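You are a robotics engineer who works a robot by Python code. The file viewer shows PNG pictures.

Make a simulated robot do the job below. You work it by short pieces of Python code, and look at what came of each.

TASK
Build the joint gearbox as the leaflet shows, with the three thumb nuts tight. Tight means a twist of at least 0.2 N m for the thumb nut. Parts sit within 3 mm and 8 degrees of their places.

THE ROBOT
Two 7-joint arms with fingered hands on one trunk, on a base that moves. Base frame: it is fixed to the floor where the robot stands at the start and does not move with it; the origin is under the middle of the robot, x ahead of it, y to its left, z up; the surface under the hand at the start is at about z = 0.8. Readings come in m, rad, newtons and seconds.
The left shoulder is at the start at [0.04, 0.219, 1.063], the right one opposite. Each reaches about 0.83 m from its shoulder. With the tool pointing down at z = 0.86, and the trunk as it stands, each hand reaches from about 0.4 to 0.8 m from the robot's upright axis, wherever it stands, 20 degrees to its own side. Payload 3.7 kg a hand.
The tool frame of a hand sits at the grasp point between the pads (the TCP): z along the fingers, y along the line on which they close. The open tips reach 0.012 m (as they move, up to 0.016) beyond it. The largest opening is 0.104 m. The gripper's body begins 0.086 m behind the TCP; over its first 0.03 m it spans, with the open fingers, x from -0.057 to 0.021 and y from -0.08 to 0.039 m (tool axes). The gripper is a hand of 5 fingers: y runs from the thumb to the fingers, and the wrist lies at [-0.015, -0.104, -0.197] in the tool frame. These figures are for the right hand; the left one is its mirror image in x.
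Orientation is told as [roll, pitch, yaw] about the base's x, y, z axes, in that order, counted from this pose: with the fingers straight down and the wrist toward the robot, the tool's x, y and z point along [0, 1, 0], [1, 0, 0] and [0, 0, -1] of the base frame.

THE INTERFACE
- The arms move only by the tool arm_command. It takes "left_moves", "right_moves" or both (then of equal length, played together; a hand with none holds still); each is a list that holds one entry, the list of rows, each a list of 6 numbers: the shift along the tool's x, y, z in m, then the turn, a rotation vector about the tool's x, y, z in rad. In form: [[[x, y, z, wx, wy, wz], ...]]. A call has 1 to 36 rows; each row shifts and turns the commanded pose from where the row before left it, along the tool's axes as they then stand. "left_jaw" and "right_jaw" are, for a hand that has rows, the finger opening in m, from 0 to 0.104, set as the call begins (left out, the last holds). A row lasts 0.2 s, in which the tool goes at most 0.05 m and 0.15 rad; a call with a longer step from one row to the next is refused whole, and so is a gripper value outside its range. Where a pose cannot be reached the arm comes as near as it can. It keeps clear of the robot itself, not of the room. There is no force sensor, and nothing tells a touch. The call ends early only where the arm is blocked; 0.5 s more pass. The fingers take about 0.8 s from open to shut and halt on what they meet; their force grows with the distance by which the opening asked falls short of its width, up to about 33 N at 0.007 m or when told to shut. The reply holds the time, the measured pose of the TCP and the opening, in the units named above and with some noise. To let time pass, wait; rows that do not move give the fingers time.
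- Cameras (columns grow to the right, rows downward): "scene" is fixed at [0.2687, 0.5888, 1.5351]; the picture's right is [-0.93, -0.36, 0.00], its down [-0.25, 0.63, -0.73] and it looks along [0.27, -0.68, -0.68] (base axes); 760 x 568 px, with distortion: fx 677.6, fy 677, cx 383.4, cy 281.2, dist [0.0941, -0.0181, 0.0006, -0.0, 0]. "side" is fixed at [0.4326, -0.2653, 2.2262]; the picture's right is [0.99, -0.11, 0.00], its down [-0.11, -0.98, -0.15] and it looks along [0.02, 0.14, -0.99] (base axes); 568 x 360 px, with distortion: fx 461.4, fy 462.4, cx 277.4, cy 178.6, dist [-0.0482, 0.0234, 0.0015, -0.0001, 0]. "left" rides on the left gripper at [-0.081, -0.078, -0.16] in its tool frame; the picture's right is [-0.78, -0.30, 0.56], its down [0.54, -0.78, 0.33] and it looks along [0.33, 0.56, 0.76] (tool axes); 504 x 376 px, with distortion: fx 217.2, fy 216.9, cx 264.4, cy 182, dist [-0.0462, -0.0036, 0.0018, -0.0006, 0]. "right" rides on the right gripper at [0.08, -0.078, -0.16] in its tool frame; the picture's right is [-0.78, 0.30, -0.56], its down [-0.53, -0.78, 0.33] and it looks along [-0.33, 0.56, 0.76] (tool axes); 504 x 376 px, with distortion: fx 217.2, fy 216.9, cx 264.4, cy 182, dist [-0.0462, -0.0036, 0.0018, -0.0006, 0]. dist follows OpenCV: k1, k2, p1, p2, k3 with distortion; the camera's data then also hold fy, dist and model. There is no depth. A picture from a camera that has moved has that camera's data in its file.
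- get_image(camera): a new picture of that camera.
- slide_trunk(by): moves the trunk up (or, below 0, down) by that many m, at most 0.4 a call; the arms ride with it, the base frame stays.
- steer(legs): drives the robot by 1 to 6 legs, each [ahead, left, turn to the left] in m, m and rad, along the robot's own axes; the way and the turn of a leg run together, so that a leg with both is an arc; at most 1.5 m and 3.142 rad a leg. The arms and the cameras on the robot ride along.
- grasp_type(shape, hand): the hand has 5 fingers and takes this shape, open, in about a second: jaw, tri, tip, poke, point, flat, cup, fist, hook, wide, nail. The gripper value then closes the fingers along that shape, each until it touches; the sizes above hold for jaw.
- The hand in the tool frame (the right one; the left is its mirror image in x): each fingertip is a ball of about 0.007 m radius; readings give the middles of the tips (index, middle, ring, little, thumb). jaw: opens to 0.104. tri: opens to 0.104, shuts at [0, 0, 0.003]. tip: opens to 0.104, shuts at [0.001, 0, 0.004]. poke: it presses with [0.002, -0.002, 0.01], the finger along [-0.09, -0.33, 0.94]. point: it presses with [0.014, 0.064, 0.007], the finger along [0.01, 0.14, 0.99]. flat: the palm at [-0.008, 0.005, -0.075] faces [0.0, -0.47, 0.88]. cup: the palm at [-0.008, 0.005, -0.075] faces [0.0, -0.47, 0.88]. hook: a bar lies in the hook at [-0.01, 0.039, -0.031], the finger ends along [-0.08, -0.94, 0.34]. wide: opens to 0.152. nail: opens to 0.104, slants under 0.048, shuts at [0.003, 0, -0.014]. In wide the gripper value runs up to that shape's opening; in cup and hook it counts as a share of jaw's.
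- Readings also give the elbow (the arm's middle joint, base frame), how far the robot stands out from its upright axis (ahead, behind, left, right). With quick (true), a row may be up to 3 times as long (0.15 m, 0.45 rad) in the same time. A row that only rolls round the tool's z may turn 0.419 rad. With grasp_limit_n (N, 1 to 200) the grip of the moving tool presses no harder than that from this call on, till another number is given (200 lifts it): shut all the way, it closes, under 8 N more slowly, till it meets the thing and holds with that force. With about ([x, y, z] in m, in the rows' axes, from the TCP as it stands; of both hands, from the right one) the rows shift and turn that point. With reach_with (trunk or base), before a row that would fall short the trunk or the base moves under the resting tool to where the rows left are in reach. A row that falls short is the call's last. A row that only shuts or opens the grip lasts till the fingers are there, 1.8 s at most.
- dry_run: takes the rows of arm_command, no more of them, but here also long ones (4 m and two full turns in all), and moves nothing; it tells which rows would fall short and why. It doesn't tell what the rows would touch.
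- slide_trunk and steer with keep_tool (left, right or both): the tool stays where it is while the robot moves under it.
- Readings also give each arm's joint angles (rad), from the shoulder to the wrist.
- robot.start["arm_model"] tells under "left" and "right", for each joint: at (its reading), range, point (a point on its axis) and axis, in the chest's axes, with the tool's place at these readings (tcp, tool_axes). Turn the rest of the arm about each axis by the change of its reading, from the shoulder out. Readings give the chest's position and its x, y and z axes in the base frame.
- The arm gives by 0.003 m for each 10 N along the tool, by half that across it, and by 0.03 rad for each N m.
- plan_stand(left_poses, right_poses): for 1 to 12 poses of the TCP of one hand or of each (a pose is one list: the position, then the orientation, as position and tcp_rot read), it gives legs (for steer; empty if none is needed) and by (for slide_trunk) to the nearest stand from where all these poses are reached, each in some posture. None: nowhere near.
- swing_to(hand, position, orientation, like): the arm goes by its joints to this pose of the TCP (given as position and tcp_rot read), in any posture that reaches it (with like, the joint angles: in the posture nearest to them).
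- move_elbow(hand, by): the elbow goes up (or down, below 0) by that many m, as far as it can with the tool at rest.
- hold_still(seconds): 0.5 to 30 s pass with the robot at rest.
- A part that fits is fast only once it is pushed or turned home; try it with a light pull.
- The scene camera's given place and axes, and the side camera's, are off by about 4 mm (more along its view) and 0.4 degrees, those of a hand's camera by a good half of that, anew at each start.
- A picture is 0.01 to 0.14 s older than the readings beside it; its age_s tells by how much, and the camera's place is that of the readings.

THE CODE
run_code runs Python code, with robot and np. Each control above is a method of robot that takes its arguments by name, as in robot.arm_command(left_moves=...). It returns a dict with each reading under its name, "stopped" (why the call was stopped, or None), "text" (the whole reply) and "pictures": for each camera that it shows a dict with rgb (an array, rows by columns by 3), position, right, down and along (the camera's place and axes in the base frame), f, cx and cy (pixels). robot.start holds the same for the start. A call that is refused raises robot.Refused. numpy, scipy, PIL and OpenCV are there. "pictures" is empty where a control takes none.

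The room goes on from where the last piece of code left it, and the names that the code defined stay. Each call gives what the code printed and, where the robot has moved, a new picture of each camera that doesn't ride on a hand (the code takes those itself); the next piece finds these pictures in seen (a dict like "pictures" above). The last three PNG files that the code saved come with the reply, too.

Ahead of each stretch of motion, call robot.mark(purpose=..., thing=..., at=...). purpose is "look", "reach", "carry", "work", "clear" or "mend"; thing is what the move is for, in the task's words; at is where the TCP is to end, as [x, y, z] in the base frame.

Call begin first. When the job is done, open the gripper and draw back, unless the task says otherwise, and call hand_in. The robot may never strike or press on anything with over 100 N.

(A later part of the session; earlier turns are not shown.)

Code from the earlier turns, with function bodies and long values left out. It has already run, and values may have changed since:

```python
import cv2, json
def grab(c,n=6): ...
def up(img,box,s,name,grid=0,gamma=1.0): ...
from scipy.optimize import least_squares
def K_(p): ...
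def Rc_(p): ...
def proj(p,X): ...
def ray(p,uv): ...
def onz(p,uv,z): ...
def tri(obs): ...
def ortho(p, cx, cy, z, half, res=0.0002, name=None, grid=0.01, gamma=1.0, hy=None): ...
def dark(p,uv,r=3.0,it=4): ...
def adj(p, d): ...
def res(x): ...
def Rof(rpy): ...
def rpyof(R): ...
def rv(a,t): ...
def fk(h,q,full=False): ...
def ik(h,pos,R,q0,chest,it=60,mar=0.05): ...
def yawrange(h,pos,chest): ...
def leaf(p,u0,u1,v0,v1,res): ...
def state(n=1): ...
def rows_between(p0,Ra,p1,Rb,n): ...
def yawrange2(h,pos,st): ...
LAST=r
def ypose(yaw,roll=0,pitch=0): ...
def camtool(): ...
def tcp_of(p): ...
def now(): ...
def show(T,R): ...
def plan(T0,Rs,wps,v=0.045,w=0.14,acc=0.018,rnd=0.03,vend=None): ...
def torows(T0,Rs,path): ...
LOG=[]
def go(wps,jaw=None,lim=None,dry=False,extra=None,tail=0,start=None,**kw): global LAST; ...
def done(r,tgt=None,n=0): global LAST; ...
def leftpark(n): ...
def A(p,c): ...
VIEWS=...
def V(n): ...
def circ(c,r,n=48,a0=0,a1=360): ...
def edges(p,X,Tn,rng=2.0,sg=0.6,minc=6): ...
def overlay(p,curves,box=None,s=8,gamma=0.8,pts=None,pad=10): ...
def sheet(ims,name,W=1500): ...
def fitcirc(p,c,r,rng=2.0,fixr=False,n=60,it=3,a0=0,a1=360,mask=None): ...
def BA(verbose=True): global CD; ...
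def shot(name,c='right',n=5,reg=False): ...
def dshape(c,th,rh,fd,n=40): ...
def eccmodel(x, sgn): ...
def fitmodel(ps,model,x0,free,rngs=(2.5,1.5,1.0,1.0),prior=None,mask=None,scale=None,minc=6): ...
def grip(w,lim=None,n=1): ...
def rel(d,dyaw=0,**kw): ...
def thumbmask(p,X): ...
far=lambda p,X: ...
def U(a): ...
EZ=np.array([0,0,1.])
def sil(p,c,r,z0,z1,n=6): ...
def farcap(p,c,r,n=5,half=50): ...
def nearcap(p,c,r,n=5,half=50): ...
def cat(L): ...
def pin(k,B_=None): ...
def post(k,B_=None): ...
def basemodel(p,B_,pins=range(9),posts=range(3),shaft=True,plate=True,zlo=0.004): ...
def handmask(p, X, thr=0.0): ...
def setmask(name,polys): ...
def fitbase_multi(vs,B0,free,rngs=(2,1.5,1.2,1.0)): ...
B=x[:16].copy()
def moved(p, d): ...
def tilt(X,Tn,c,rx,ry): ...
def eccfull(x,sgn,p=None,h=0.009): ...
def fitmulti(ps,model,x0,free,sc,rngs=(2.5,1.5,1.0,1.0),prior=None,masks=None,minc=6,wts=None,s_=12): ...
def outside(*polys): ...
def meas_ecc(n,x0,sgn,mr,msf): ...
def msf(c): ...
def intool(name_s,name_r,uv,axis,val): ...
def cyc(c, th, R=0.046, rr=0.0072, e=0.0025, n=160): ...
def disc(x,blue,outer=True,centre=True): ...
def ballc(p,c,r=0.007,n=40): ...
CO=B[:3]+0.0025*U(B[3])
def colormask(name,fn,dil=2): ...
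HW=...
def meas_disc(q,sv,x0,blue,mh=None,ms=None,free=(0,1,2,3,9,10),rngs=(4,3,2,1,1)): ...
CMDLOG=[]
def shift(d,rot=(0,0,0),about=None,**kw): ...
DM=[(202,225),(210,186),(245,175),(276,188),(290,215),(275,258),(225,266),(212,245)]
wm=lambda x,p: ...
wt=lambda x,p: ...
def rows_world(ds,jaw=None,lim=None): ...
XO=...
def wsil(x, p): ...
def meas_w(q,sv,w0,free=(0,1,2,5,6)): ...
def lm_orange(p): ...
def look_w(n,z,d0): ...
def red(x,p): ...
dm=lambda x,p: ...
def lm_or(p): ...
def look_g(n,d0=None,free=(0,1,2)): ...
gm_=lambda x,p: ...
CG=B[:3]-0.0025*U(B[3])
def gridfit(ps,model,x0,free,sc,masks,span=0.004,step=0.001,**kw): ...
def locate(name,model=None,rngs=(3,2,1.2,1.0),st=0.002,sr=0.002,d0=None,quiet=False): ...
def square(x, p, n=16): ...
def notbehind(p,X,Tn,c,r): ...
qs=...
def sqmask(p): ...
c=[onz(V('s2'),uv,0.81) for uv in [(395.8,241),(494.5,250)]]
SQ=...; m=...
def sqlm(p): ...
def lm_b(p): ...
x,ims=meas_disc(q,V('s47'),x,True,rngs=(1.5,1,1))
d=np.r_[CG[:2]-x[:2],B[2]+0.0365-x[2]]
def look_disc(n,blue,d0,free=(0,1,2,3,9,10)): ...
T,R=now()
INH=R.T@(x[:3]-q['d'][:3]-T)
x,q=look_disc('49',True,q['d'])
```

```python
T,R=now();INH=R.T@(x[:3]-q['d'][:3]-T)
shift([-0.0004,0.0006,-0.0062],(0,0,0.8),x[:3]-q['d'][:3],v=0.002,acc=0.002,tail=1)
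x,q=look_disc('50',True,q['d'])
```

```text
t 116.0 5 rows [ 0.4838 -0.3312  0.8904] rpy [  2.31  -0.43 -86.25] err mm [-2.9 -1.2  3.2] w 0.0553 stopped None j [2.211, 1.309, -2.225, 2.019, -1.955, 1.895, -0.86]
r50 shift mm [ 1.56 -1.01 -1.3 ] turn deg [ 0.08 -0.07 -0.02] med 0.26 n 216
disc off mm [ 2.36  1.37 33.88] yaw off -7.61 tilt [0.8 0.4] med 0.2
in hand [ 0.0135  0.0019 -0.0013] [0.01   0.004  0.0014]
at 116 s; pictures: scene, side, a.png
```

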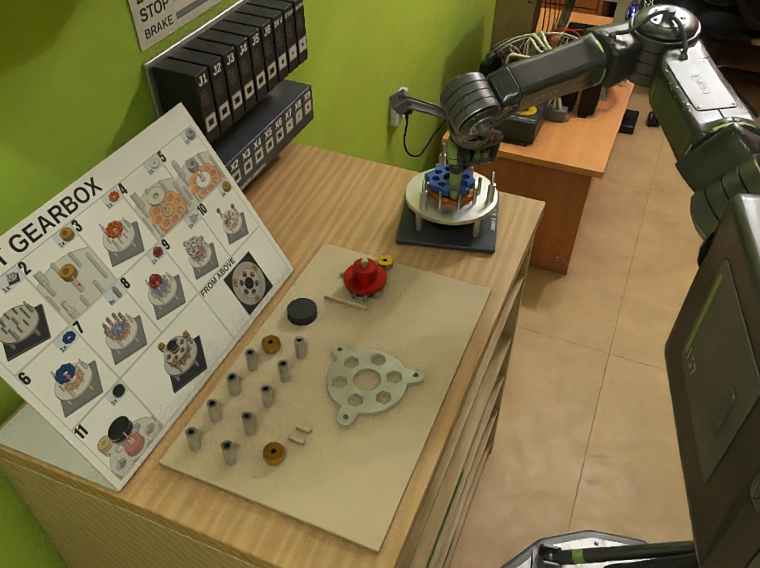

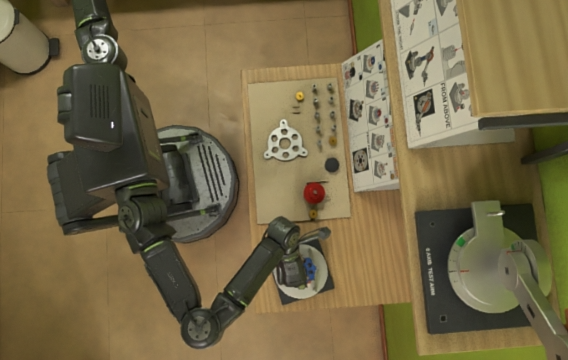

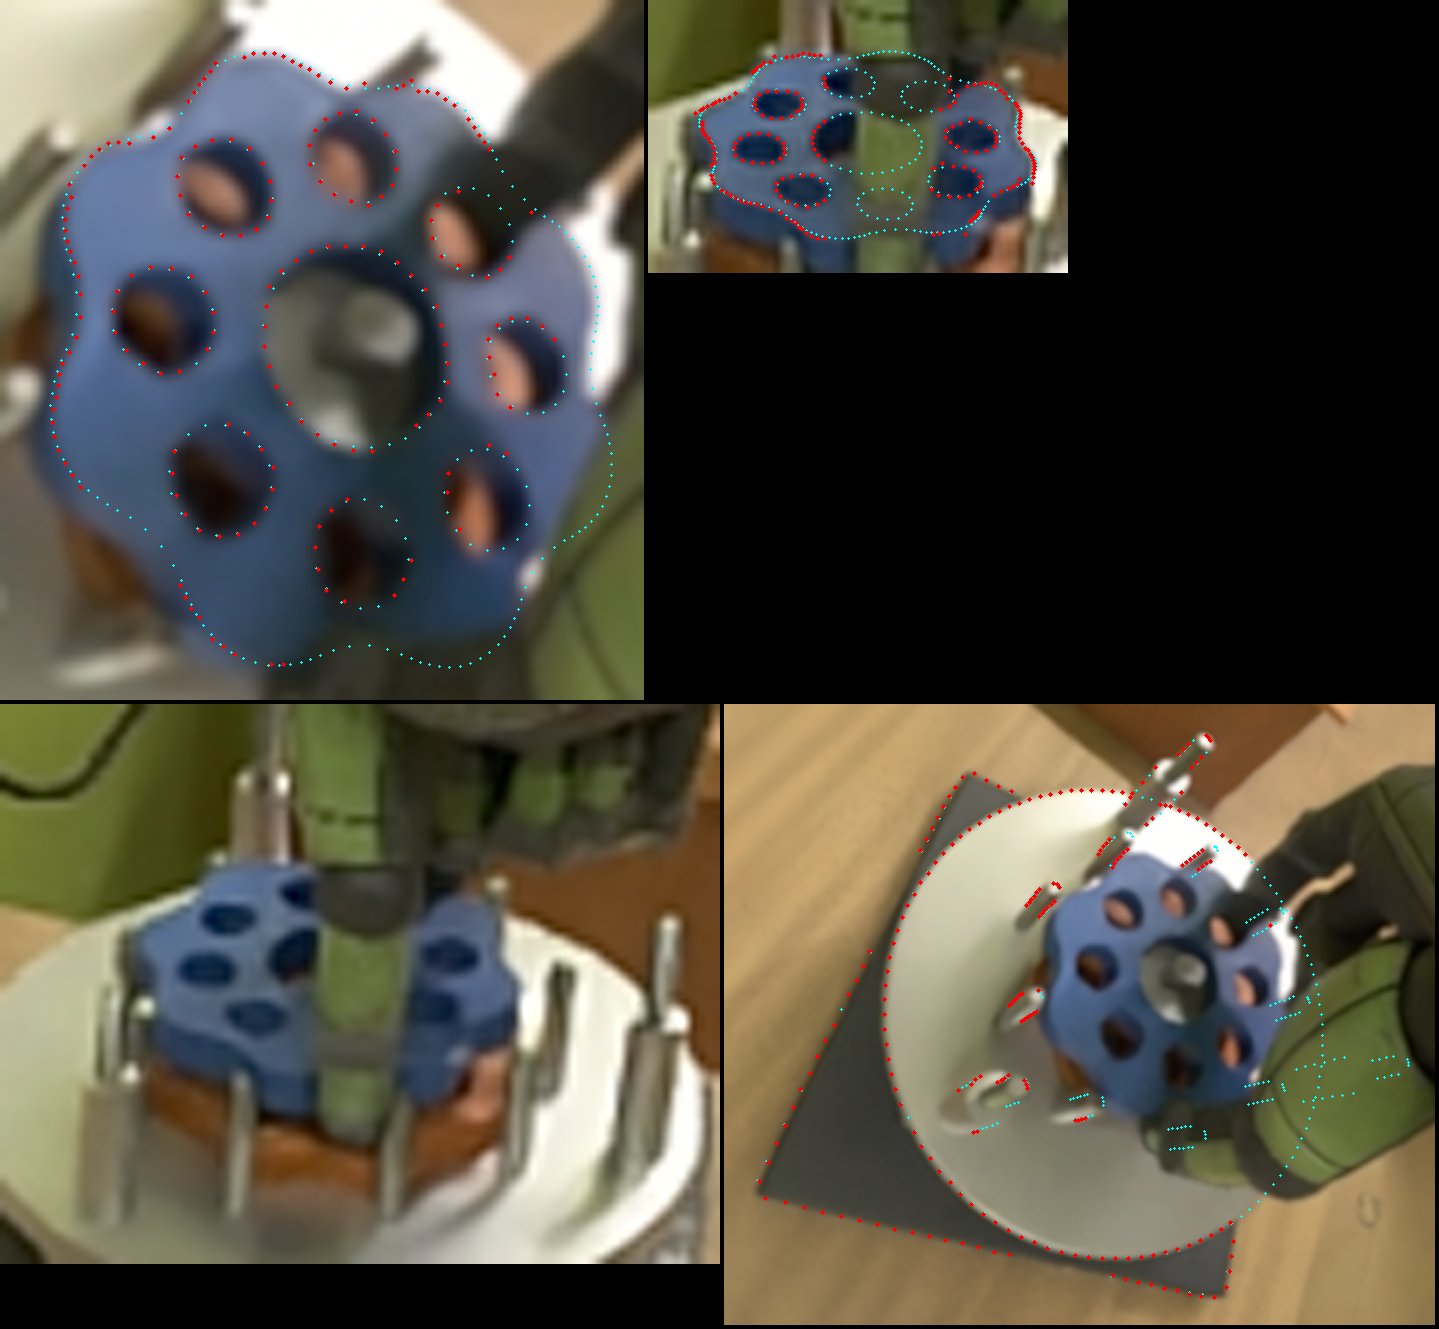

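```python
tp=np.array(LAST['right_fingertips']);print(tp[[0,4]])
def tipinfo(q,x):
    T,R=now();tp=np.array(LAST['right_fingertips'])
    for nm,i in [('index',0),('thumb',4)]:
        c=T+R@tp[i]+q['d'][:3];ds=[(round(np.linalg.norm((c-pin(k))[:2])*1e3,1),k) for k in range(9)];v=c-x[:3]
        print(nm,'rel base',np.round((c-B[:3])*1e3,1),'pins',sorted(ds)[:2],'in disc r %.1f ang-from-valley %.1f dz %.1f'%(np.hypot(*v[:2])*1e3,(np.degrees(np.arctan2(v[1],v[0]))-x[3]+22.5)%45-22.5,v[2]*1e3))
tipinfo(q,x);print([np.round((pin(k)-B[:3])[:2]*1e3,1) for k in (4,5,8,0)])
p=shot('r50b');setmask('r50b',[HW,DM]);q2=locate('r50b',lm_b,d0=q['d']);xx,ims=meas_disc(q2,shot('s50b','scene'),x,True,rngs=(2,1.5,1,1))
sheet([overlay(V('r50b'),[],(200,160,320,290),7,0.55),overlay(V('s50b'),[],(425,155,490,215),12,0.6)],'a.png',1700)
```

```text
[[-0.001   0.0362  0.0035]
 [-0.0005 -0.036   0.0028]]
index rel base [-10.1 -31.3  28.8] pins [(np.float64(14.9), 8), (np.float64(23.7), 0)] in disc r 37.1 ang-from-valley -0.3 dz -5.1
thumb rel base [-14.4  40.7  28.9] pins [(np.float64(9.9), 5), (np.float64(21.6), 4)] in disc r 40.3 ang-from-valley -2.8 dz -4.9
[array([ 6.7, 45.5]), array([-24.1,  39.2]), array([-21.9, -40.5]), array([  9.3, -45.1])]
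r50b shift mm [ 1.57 -1.01 -1.28] turn deg [ 0.08 -0.08 -0.01] med 0.25 n 212
disc off mm [ 2.37  1.31 33.83] yaw off -7.68 tilt [0.8 0.4] med 0.2
at 116 s; pictures: a.png
```

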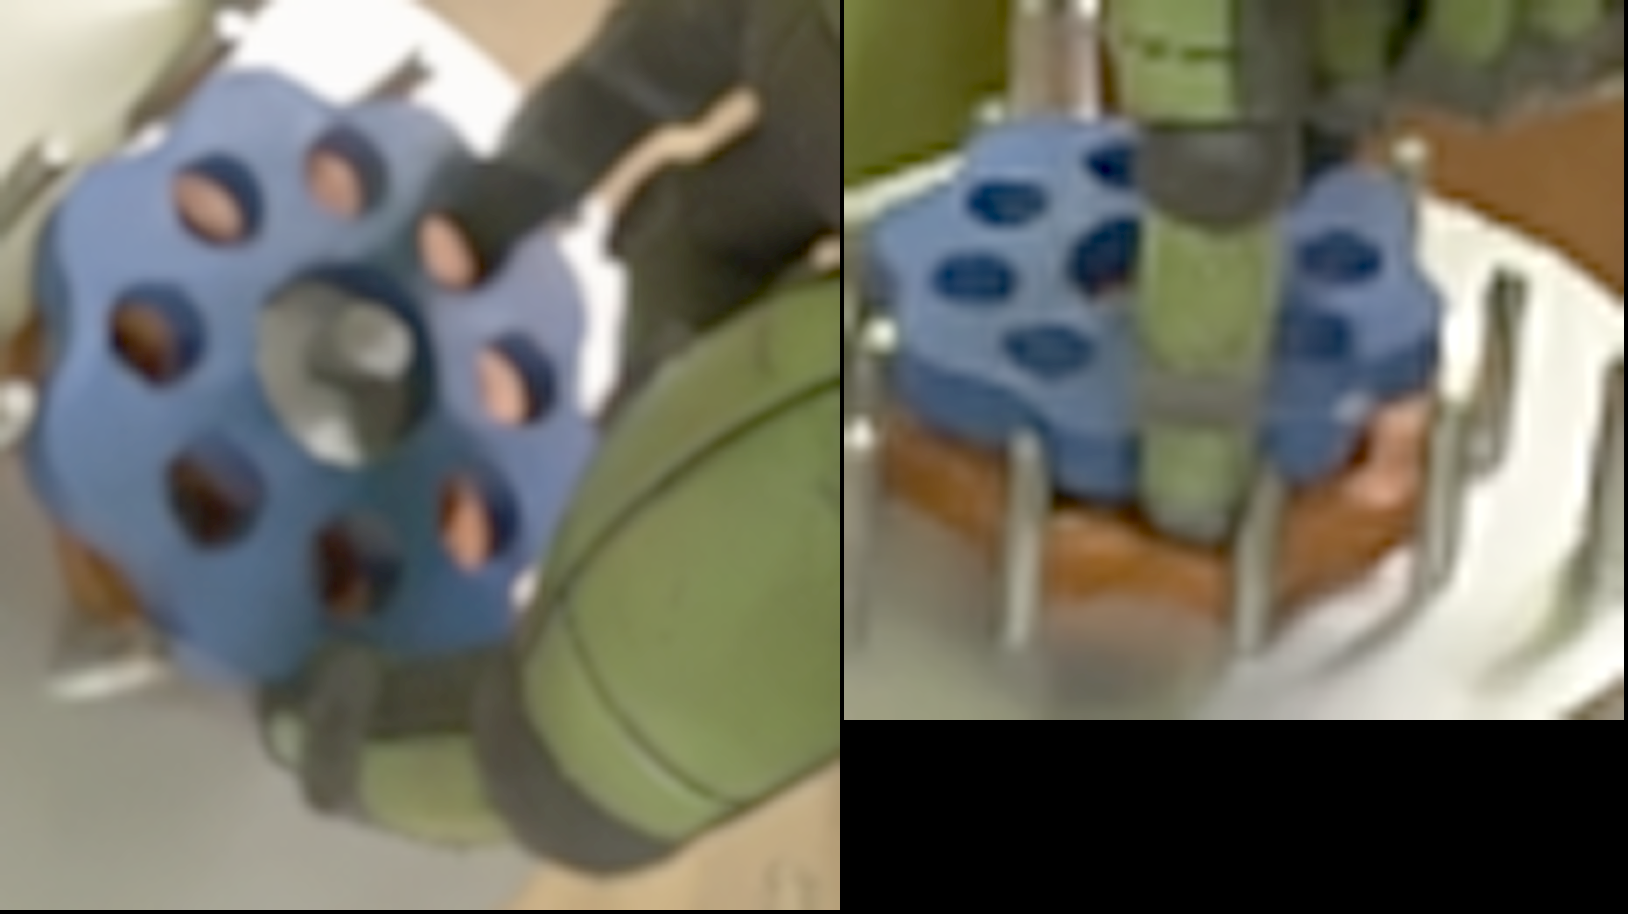

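```python
robot.mark(purpose='mend',thing='blue disc',at=[0.482,-0.331,0.885])
T,R=now();x=xx;q=q2;INH=R.T@(x[:3]-q['d'][:3]-T)
th=T+R@tp[4];Rm=rv(EZ,np.radians(-3.4));T1=th+Rm@(T-th)+[-0.0002,0.0001,0];R1=Rm@R
go([(T+[0,0,-0.0004],R),(T1+[0,0,-0.0004],R1),(T1+[0,0,-0.0035],R1)],start=(T+[0,0,-0.003],R),v=0.002,w=0.025,acc=0.002,rnd=0.0005,tail=1)
x[3]-=3.4
x,q=look_disc('51',True,q['d']);tipinfo(q,x)
```

```text
t 117.3 6 rows [ 0.4834 -0.3313  0.8901] rpy [  2.44  -0.56 -89.66] err mm [ 2.  -0.1  3.2] w 0.054 stopped None j [2.199, 1.293, -2.218, 2.005, -1.929, 1.916, -0.801]
r51 shift mm [ 0.64 -0.44 -1.3 ] turn deg [ 0.05 -0.06  0.01] med 0.23 n 199
disc off mm [ 1.6   1.09 33.94] yaw off -11.2 tilt [1.3 0.9] med 0.21
in hand [ 0.014   0.0019 -0.0016] [ 0.0134  0.002  -0.0012]
index rel base [-13.5 -30.9  28.6] pins [(np.float64(12.7), 8), (np.float64(26.8), 0)] in disc r 37.4 ang-from-valley -0.9 dz -5.4
thumb rel base [-13.5  41.3  28.6] pins [(np.float64(10.9), 5), (np.float64(20.6), 4)] in disc r 40.5 ang-from-valley -1.8 dz -5.4
at 117 s; pictures: scene, side, a.png
```

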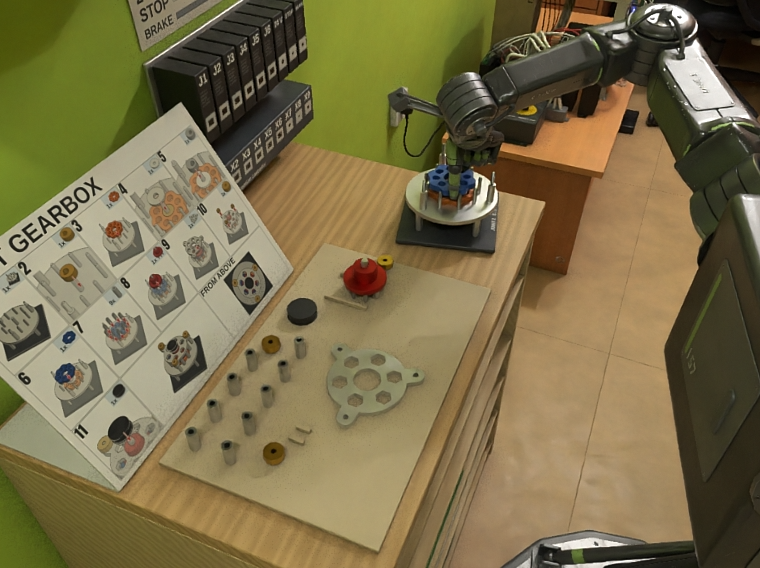

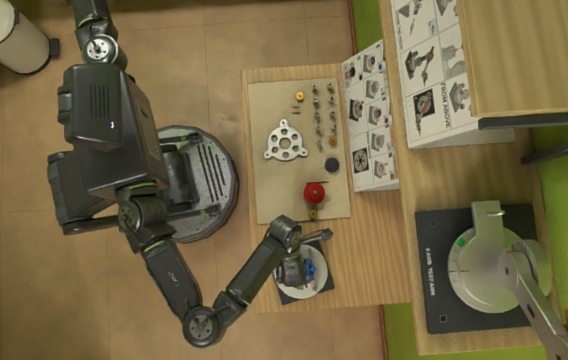

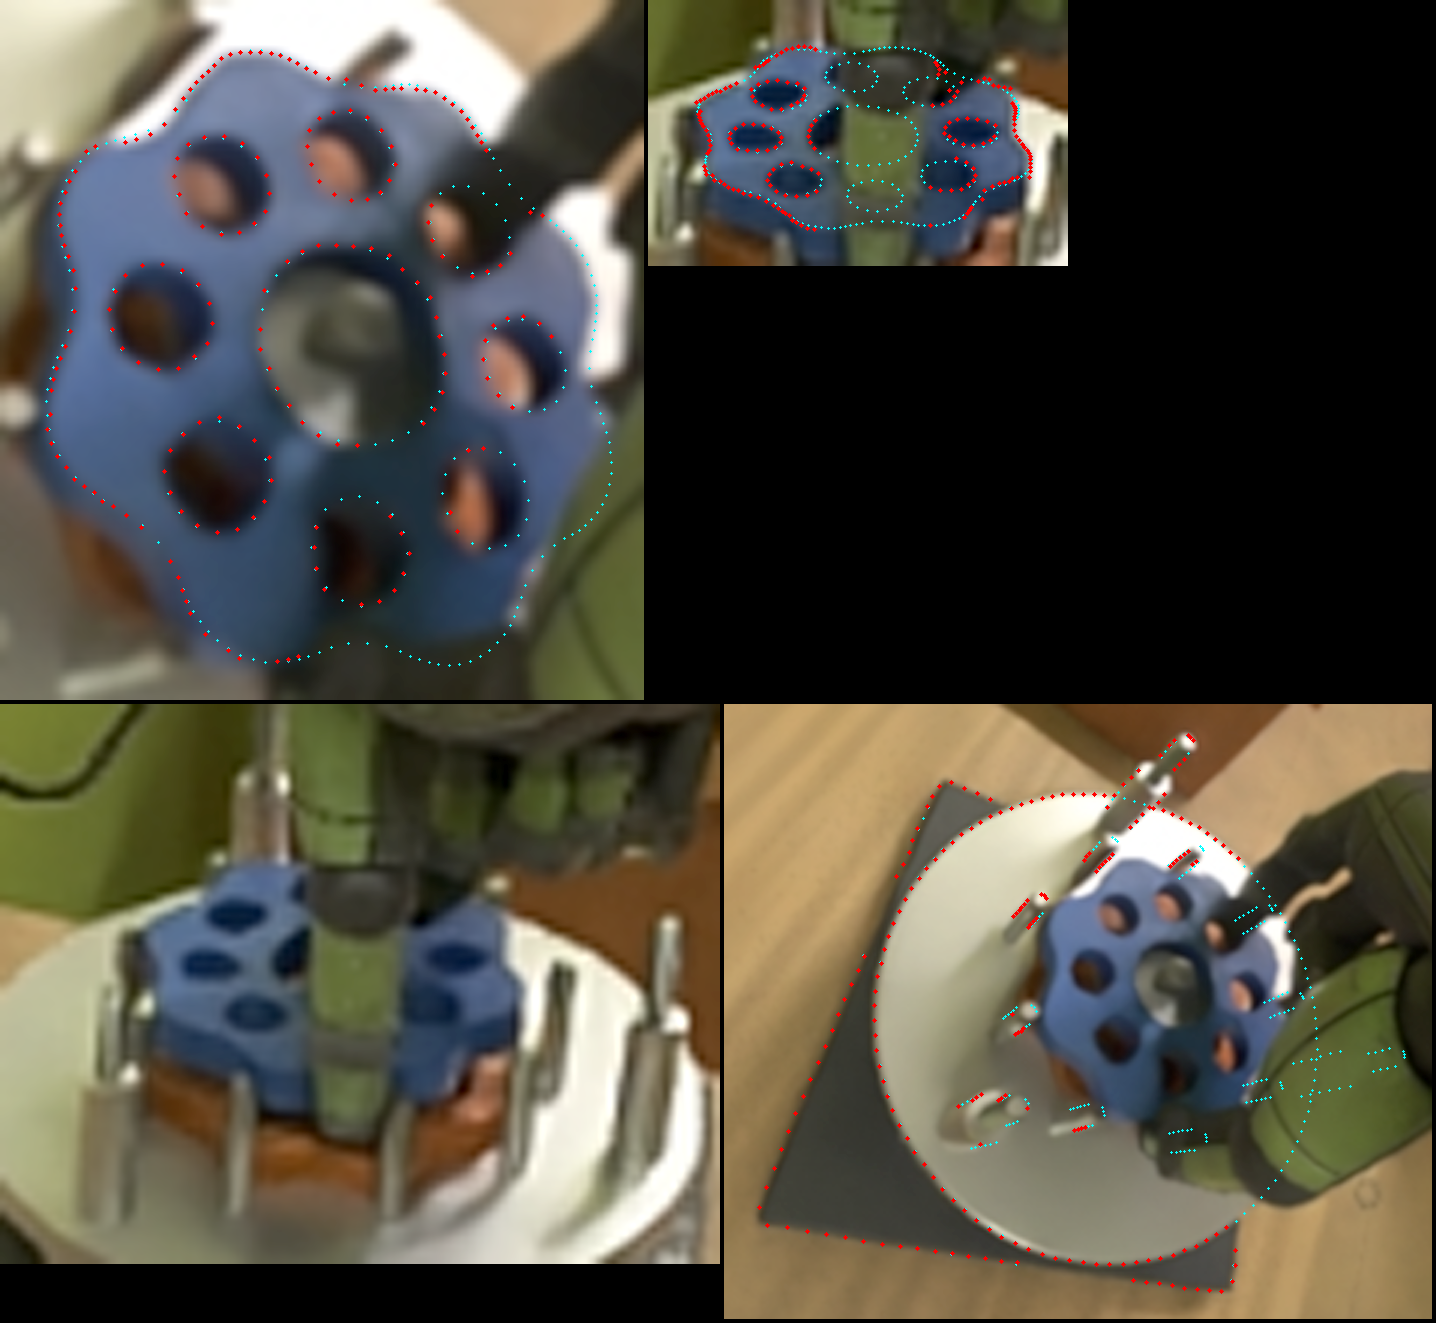

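```python
import inspect
x,q=look_disc('52',True,q['d']); tipinfo(q,x)
from PIL import Image
Image.fromarray(V('r52')['rgb'].astype(np.uint8)).resize((1512,1128),Image.BICUBIC).save('b.png')
Image.fromarray(V('s52')['rgb'].astype(np.uint8)).resize((1520,1136),Image.BICUBIC).save('c.png')
print(x)
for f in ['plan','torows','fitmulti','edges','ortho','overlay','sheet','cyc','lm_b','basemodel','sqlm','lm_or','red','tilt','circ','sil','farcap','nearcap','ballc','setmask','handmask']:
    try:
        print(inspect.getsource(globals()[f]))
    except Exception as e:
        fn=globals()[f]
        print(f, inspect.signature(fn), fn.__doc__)
```

```text
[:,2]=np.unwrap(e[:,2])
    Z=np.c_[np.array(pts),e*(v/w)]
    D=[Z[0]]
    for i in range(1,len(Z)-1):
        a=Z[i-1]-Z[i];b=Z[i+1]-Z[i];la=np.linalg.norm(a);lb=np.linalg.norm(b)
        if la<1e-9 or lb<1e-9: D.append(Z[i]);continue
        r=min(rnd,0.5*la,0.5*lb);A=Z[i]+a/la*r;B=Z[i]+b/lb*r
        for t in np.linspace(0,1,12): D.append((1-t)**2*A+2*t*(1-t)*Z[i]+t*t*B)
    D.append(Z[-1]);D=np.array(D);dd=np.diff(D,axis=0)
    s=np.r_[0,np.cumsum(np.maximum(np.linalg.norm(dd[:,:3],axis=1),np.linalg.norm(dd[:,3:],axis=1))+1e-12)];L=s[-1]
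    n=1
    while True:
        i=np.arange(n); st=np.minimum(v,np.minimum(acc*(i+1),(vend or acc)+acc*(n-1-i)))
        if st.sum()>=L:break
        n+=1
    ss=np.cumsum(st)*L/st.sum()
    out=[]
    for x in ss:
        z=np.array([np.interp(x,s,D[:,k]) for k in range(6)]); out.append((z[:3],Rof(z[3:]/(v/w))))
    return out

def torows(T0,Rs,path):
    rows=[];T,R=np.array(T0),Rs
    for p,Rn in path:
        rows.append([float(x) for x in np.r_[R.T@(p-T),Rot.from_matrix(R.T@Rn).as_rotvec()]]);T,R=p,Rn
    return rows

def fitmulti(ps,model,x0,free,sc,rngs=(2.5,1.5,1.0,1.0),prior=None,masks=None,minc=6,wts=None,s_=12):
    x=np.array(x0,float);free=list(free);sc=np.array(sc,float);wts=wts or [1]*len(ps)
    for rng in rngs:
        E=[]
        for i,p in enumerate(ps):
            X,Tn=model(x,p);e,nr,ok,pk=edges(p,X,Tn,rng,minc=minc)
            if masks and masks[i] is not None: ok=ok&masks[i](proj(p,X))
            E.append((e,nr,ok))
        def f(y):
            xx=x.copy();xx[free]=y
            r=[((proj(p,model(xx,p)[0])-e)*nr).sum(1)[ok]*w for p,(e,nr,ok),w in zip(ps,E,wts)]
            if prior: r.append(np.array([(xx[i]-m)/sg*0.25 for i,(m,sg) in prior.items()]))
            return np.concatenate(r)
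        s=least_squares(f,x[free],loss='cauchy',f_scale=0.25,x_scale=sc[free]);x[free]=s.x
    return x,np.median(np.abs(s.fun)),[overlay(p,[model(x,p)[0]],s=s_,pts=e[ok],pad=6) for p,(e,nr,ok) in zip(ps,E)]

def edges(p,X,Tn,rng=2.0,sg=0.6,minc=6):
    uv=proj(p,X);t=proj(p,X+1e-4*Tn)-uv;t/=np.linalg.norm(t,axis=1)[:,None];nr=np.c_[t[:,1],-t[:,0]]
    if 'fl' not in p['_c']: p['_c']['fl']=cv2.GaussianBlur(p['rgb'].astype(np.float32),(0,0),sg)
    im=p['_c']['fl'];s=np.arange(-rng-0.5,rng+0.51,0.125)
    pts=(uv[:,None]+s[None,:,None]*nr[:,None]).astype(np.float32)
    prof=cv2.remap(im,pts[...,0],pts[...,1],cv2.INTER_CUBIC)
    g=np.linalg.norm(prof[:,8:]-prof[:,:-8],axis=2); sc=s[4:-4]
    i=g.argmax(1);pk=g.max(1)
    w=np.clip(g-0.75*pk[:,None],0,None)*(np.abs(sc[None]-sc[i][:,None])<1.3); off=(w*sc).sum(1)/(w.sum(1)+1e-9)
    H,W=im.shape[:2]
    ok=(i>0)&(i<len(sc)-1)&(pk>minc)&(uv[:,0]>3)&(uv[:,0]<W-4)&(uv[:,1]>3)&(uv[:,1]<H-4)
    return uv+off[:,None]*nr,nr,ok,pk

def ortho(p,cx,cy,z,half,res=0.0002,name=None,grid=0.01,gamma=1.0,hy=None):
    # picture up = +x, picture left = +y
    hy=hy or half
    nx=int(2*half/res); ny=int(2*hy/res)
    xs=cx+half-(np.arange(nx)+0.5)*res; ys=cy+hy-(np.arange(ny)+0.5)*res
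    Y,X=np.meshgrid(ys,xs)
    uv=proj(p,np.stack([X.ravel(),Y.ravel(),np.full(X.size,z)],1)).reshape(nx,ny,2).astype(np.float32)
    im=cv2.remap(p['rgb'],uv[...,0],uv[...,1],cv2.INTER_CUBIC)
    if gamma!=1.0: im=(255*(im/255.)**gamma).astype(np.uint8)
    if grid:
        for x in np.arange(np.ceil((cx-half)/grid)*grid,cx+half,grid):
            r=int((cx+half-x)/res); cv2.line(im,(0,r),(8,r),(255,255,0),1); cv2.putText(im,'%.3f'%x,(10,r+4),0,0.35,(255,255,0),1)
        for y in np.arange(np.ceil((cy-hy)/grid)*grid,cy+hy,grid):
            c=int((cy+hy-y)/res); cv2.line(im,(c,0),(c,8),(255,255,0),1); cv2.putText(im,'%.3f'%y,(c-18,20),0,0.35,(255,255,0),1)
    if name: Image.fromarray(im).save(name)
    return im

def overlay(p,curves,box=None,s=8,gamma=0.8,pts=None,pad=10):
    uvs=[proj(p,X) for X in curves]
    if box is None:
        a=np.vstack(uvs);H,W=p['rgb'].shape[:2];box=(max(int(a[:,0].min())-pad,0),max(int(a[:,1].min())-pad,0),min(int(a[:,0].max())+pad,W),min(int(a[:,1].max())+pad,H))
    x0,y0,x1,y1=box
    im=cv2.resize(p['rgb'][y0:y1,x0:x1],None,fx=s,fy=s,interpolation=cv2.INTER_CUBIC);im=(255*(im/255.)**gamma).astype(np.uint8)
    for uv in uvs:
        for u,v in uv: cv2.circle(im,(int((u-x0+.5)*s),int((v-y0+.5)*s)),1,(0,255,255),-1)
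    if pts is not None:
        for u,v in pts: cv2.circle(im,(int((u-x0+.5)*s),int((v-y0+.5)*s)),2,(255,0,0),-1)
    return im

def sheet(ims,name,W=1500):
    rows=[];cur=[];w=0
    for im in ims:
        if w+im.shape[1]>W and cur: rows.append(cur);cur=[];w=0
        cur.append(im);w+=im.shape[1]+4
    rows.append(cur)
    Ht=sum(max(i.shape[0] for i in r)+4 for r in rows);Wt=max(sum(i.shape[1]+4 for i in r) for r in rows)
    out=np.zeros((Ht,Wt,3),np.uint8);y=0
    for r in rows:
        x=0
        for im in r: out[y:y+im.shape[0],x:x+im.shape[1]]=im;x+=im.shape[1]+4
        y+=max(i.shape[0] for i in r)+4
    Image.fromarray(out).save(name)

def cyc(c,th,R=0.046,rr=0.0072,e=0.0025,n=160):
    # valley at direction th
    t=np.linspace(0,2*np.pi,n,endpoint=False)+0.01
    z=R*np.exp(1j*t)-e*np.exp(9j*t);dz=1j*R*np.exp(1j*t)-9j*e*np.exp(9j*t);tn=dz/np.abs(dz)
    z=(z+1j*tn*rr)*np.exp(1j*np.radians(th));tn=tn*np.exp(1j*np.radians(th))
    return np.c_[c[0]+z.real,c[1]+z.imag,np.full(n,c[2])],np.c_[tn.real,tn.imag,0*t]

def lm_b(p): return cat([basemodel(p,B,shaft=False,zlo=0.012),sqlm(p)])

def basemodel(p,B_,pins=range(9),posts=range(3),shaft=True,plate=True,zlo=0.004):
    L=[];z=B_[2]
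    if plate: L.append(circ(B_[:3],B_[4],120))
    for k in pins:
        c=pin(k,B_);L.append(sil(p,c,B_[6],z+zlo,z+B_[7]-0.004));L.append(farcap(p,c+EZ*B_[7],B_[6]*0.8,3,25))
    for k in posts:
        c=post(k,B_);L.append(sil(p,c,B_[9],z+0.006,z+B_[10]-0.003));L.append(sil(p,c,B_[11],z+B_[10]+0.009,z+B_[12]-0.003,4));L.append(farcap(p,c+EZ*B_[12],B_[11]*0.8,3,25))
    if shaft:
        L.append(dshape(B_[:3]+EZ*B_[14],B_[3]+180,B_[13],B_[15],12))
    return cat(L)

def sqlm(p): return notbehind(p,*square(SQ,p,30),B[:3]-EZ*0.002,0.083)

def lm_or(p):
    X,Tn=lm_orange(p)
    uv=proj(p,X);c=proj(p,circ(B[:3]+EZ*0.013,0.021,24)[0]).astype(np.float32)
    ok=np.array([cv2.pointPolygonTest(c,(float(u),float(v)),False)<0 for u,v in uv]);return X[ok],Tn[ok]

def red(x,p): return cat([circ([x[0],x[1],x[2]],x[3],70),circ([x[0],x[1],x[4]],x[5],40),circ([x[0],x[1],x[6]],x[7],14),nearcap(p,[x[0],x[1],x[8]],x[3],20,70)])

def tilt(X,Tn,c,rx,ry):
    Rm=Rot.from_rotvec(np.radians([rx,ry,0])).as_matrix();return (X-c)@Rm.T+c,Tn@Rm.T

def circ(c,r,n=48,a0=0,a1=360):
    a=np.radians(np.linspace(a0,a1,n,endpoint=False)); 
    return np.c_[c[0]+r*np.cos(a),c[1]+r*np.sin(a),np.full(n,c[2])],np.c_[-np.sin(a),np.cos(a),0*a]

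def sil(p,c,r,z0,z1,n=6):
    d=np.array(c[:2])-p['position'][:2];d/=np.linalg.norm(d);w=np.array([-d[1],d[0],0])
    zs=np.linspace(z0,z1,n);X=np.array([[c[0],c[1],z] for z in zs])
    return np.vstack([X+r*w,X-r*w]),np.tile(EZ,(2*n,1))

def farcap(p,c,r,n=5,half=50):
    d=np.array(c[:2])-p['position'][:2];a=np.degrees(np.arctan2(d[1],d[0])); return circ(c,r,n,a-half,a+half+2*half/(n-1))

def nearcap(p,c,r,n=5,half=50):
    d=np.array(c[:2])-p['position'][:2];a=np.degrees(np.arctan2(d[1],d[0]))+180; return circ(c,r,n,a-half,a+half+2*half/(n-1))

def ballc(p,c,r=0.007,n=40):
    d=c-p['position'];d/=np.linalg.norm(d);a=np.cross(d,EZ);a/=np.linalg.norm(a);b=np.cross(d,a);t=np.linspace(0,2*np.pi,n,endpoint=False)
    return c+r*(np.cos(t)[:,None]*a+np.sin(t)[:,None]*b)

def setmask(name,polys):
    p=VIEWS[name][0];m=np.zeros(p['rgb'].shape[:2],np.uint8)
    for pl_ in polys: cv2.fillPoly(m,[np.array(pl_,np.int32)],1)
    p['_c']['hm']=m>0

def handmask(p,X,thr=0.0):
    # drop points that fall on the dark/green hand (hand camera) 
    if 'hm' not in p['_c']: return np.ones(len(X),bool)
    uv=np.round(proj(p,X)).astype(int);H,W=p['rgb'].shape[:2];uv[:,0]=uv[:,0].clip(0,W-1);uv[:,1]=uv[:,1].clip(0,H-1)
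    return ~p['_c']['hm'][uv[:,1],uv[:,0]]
at 117 s; pictures: a.png, b.png, c.png
```

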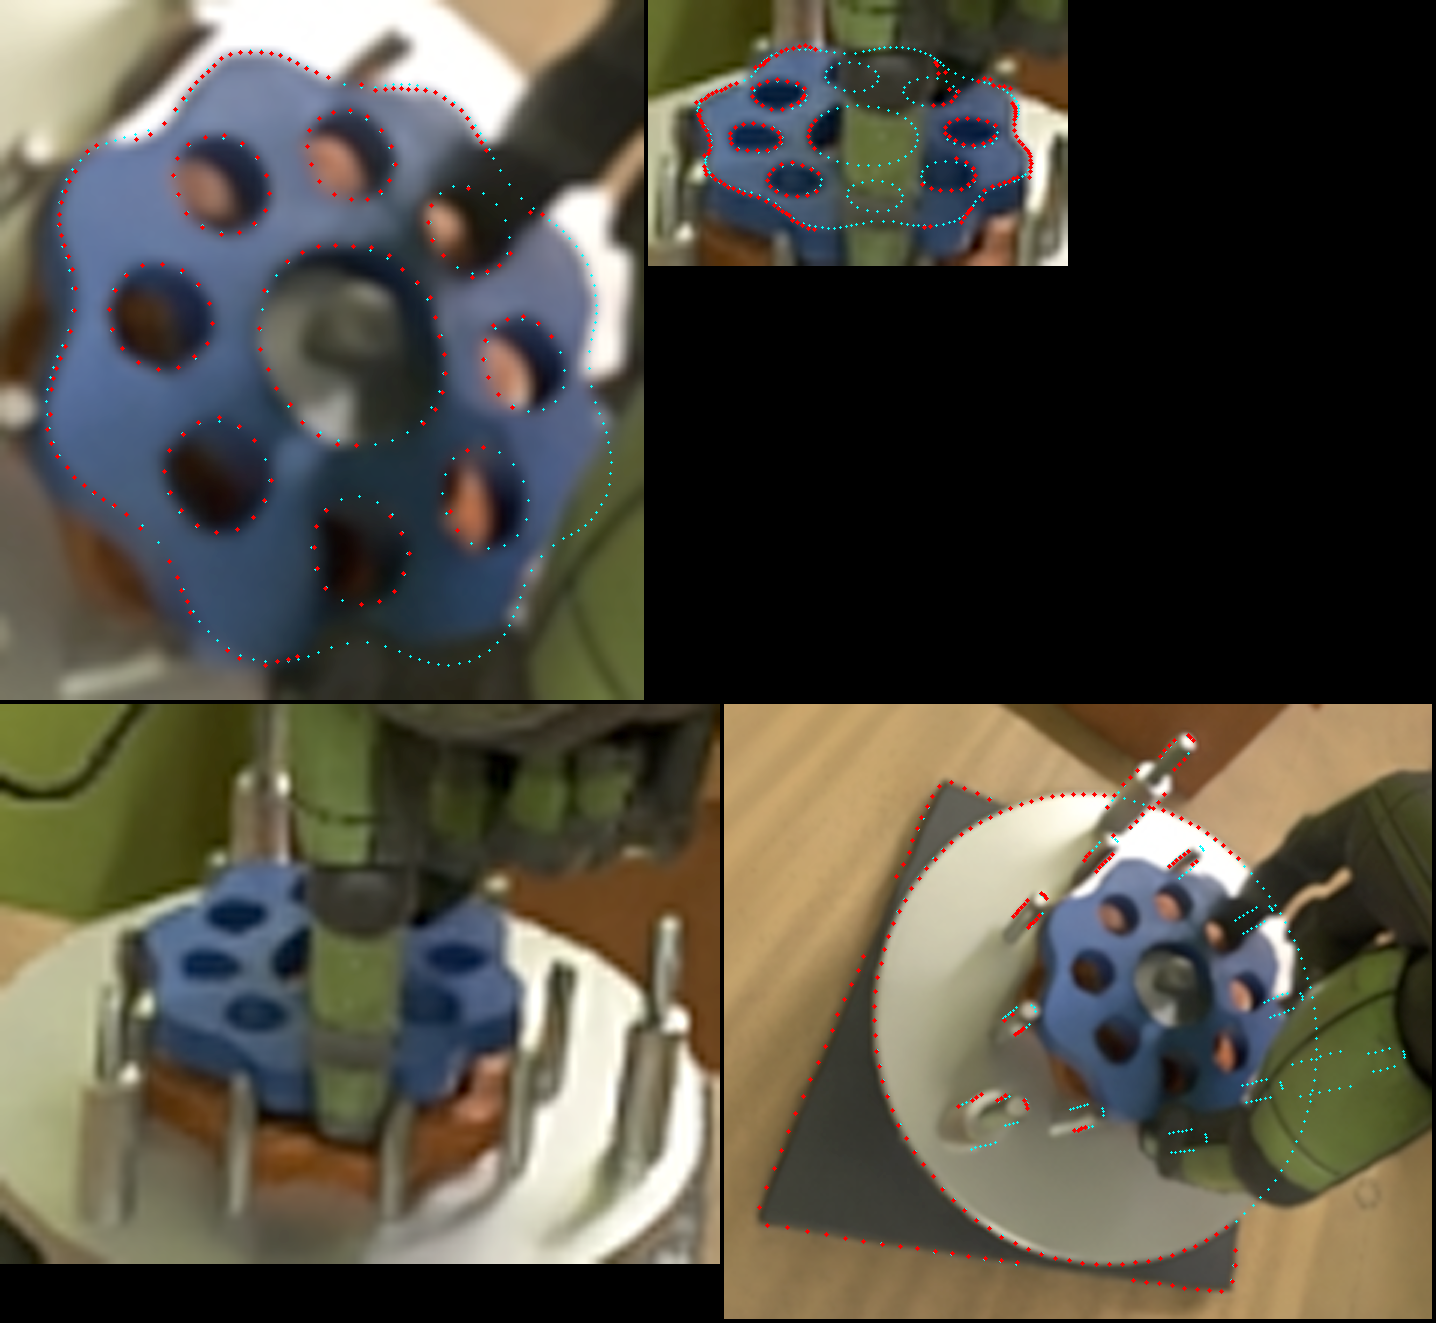

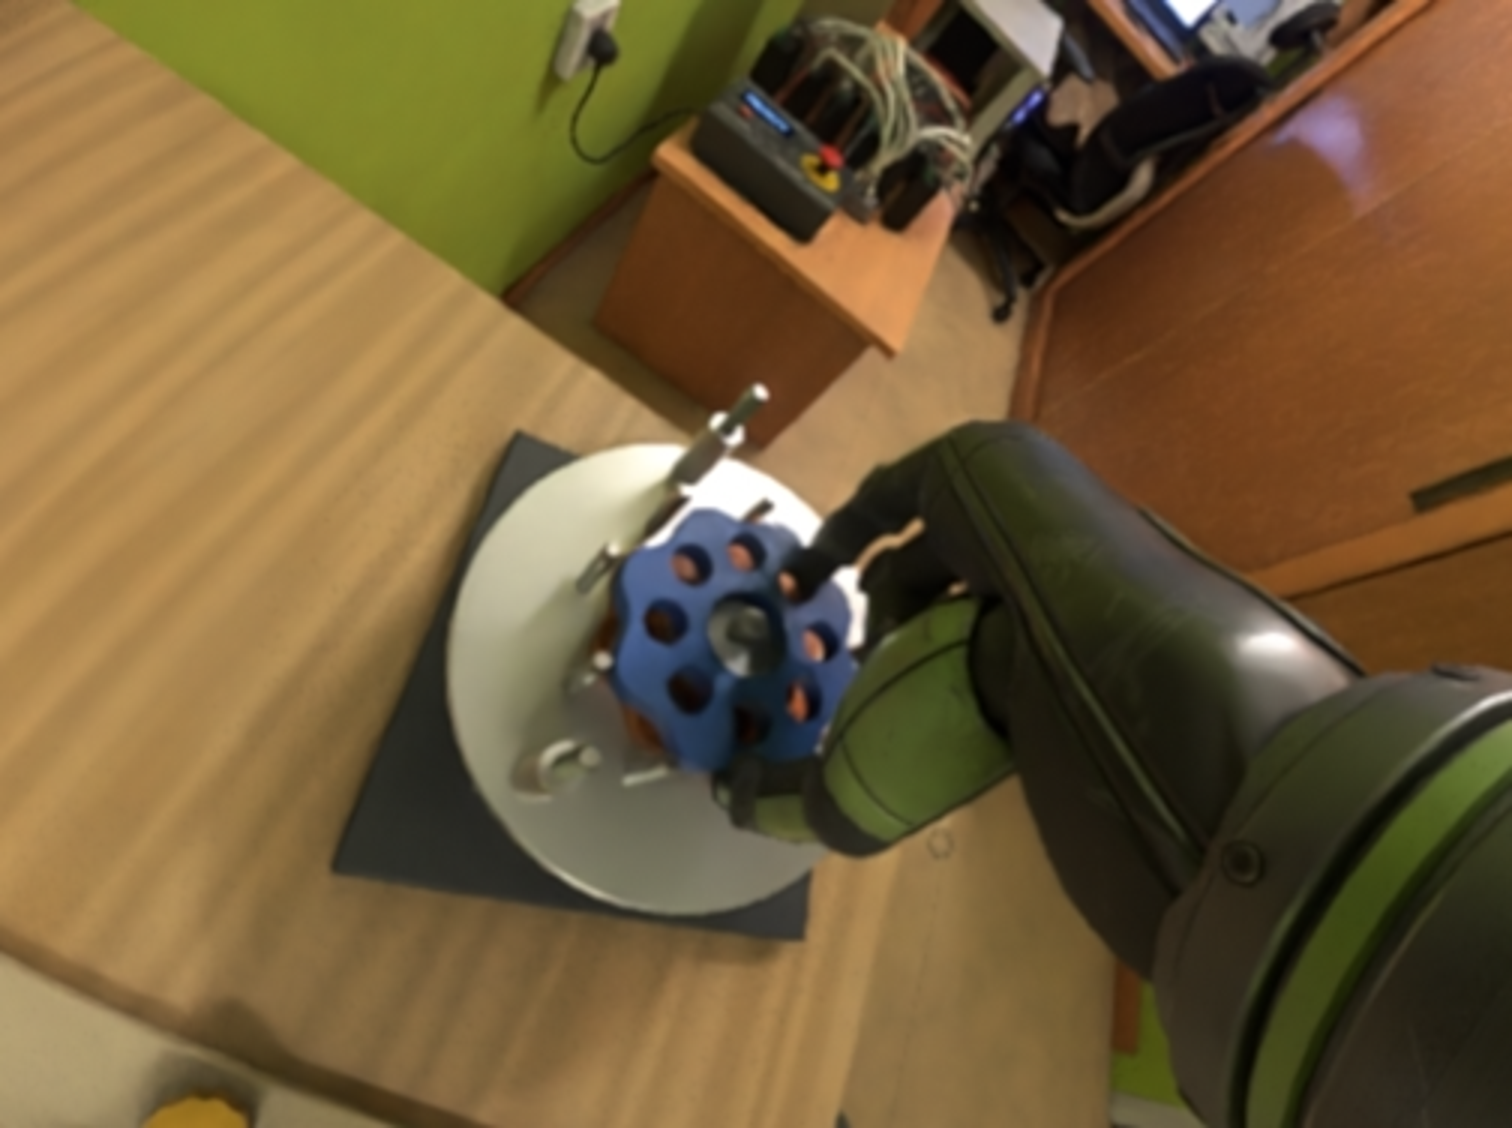

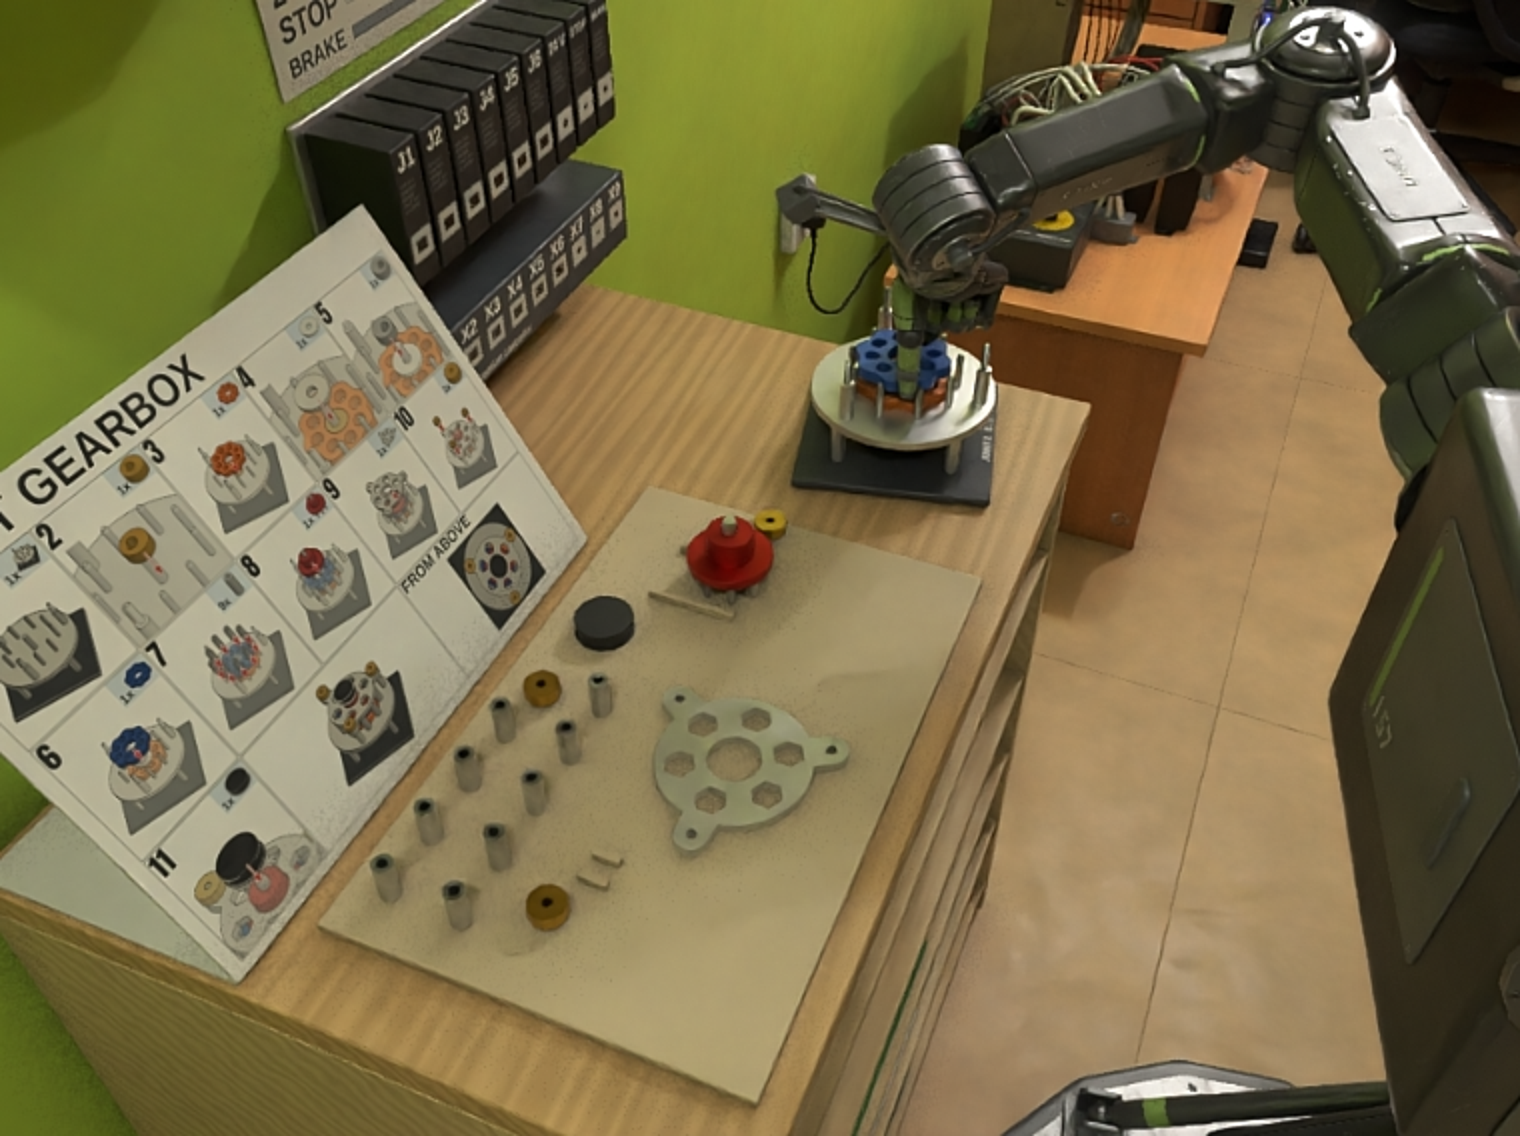

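```python
x,q=look_disc('52',True,q['d']); tipinfo(q,x)
print(np.round(x,4)); print(np.round(B,4)); print('CG',CG,'CO',CO,'XO',np.round(XO,4))
for k in range(9): print(k,np.round((pin(k)-B[:3])*1e3,1))
for k in range(3): print('post',k,np.round((post(k)-B[:3])*1e3,1))
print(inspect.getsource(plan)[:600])
print(CMDLOG[-6:])
for r in LOG[-8:]: print(r['t'],r['right_position'],r['right_tcp_rot'],r['right_gripper_width'],r['right_fingertips'][0],r['right_fingertips'][4])
```

```text
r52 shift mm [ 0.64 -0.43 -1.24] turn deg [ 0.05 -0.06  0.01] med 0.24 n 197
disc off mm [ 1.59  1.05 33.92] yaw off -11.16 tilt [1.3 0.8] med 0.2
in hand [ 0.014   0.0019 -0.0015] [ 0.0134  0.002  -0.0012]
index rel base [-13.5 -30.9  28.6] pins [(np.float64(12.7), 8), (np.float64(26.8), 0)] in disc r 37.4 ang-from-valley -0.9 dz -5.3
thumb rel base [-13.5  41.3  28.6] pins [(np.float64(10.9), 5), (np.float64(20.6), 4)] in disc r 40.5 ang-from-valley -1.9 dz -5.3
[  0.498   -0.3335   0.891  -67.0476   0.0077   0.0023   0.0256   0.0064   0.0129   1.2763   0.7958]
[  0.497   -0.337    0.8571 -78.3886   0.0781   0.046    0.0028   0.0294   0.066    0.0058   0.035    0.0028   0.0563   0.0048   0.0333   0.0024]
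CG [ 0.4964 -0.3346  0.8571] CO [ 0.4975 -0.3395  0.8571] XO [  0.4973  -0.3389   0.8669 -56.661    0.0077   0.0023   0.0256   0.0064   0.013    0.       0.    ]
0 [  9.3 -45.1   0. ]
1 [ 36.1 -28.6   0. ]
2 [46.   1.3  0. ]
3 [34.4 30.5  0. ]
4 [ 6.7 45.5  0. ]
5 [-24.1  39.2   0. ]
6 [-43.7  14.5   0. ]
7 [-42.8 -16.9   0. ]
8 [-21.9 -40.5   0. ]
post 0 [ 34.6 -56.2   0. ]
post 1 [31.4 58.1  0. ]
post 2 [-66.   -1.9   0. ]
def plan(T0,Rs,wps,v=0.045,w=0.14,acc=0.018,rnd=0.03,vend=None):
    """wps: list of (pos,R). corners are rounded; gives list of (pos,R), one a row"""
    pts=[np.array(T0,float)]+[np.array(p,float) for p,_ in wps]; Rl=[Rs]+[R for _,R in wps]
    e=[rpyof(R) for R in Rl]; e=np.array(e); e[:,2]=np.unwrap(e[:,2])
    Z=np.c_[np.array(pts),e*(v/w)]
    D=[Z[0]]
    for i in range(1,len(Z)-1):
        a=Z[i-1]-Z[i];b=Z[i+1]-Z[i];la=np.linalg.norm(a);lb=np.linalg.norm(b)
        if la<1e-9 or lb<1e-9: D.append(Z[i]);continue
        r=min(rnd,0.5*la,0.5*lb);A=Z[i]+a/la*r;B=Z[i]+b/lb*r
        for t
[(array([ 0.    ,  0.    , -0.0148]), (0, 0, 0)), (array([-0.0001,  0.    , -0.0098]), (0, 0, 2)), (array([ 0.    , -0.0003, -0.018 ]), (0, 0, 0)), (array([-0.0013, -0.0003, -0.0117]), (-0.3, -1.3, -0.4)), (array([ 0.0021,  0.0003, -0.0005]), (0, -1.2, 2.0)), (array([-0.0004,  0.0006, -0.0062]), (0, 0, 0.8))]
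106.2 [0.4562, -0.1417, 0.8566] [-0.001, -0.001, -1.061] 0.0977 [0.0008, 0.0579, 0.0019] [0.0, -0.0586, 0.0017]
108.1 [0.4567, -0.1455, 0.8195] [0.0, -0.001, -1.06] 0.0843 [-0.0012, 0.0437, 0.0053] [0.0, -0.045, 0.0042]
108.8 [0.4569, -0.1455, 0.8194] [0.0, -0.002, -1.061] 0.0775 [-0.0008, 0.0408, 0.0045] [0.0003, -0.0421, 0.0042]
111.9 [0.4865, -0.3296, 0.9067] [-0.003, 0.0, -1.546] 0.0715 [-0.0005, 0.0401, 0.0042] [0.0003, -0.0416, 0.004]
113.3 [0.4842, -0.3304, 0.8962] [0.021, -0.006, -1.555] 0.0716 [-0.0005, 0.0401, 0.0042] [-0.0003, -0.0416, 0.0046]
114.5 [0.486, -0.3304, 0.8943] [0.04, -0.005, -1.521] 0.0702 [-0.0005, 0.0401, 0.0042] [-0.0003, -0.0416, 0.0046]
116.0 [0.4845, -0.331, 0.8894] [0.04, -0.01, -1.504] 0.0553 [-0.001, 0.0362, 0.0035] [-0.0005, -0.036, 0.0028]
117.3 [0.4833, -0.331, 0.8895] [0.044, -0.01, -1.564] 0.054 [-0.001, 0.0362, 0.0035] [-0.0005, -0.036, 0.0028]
at 117 s; pictures: a.png
```

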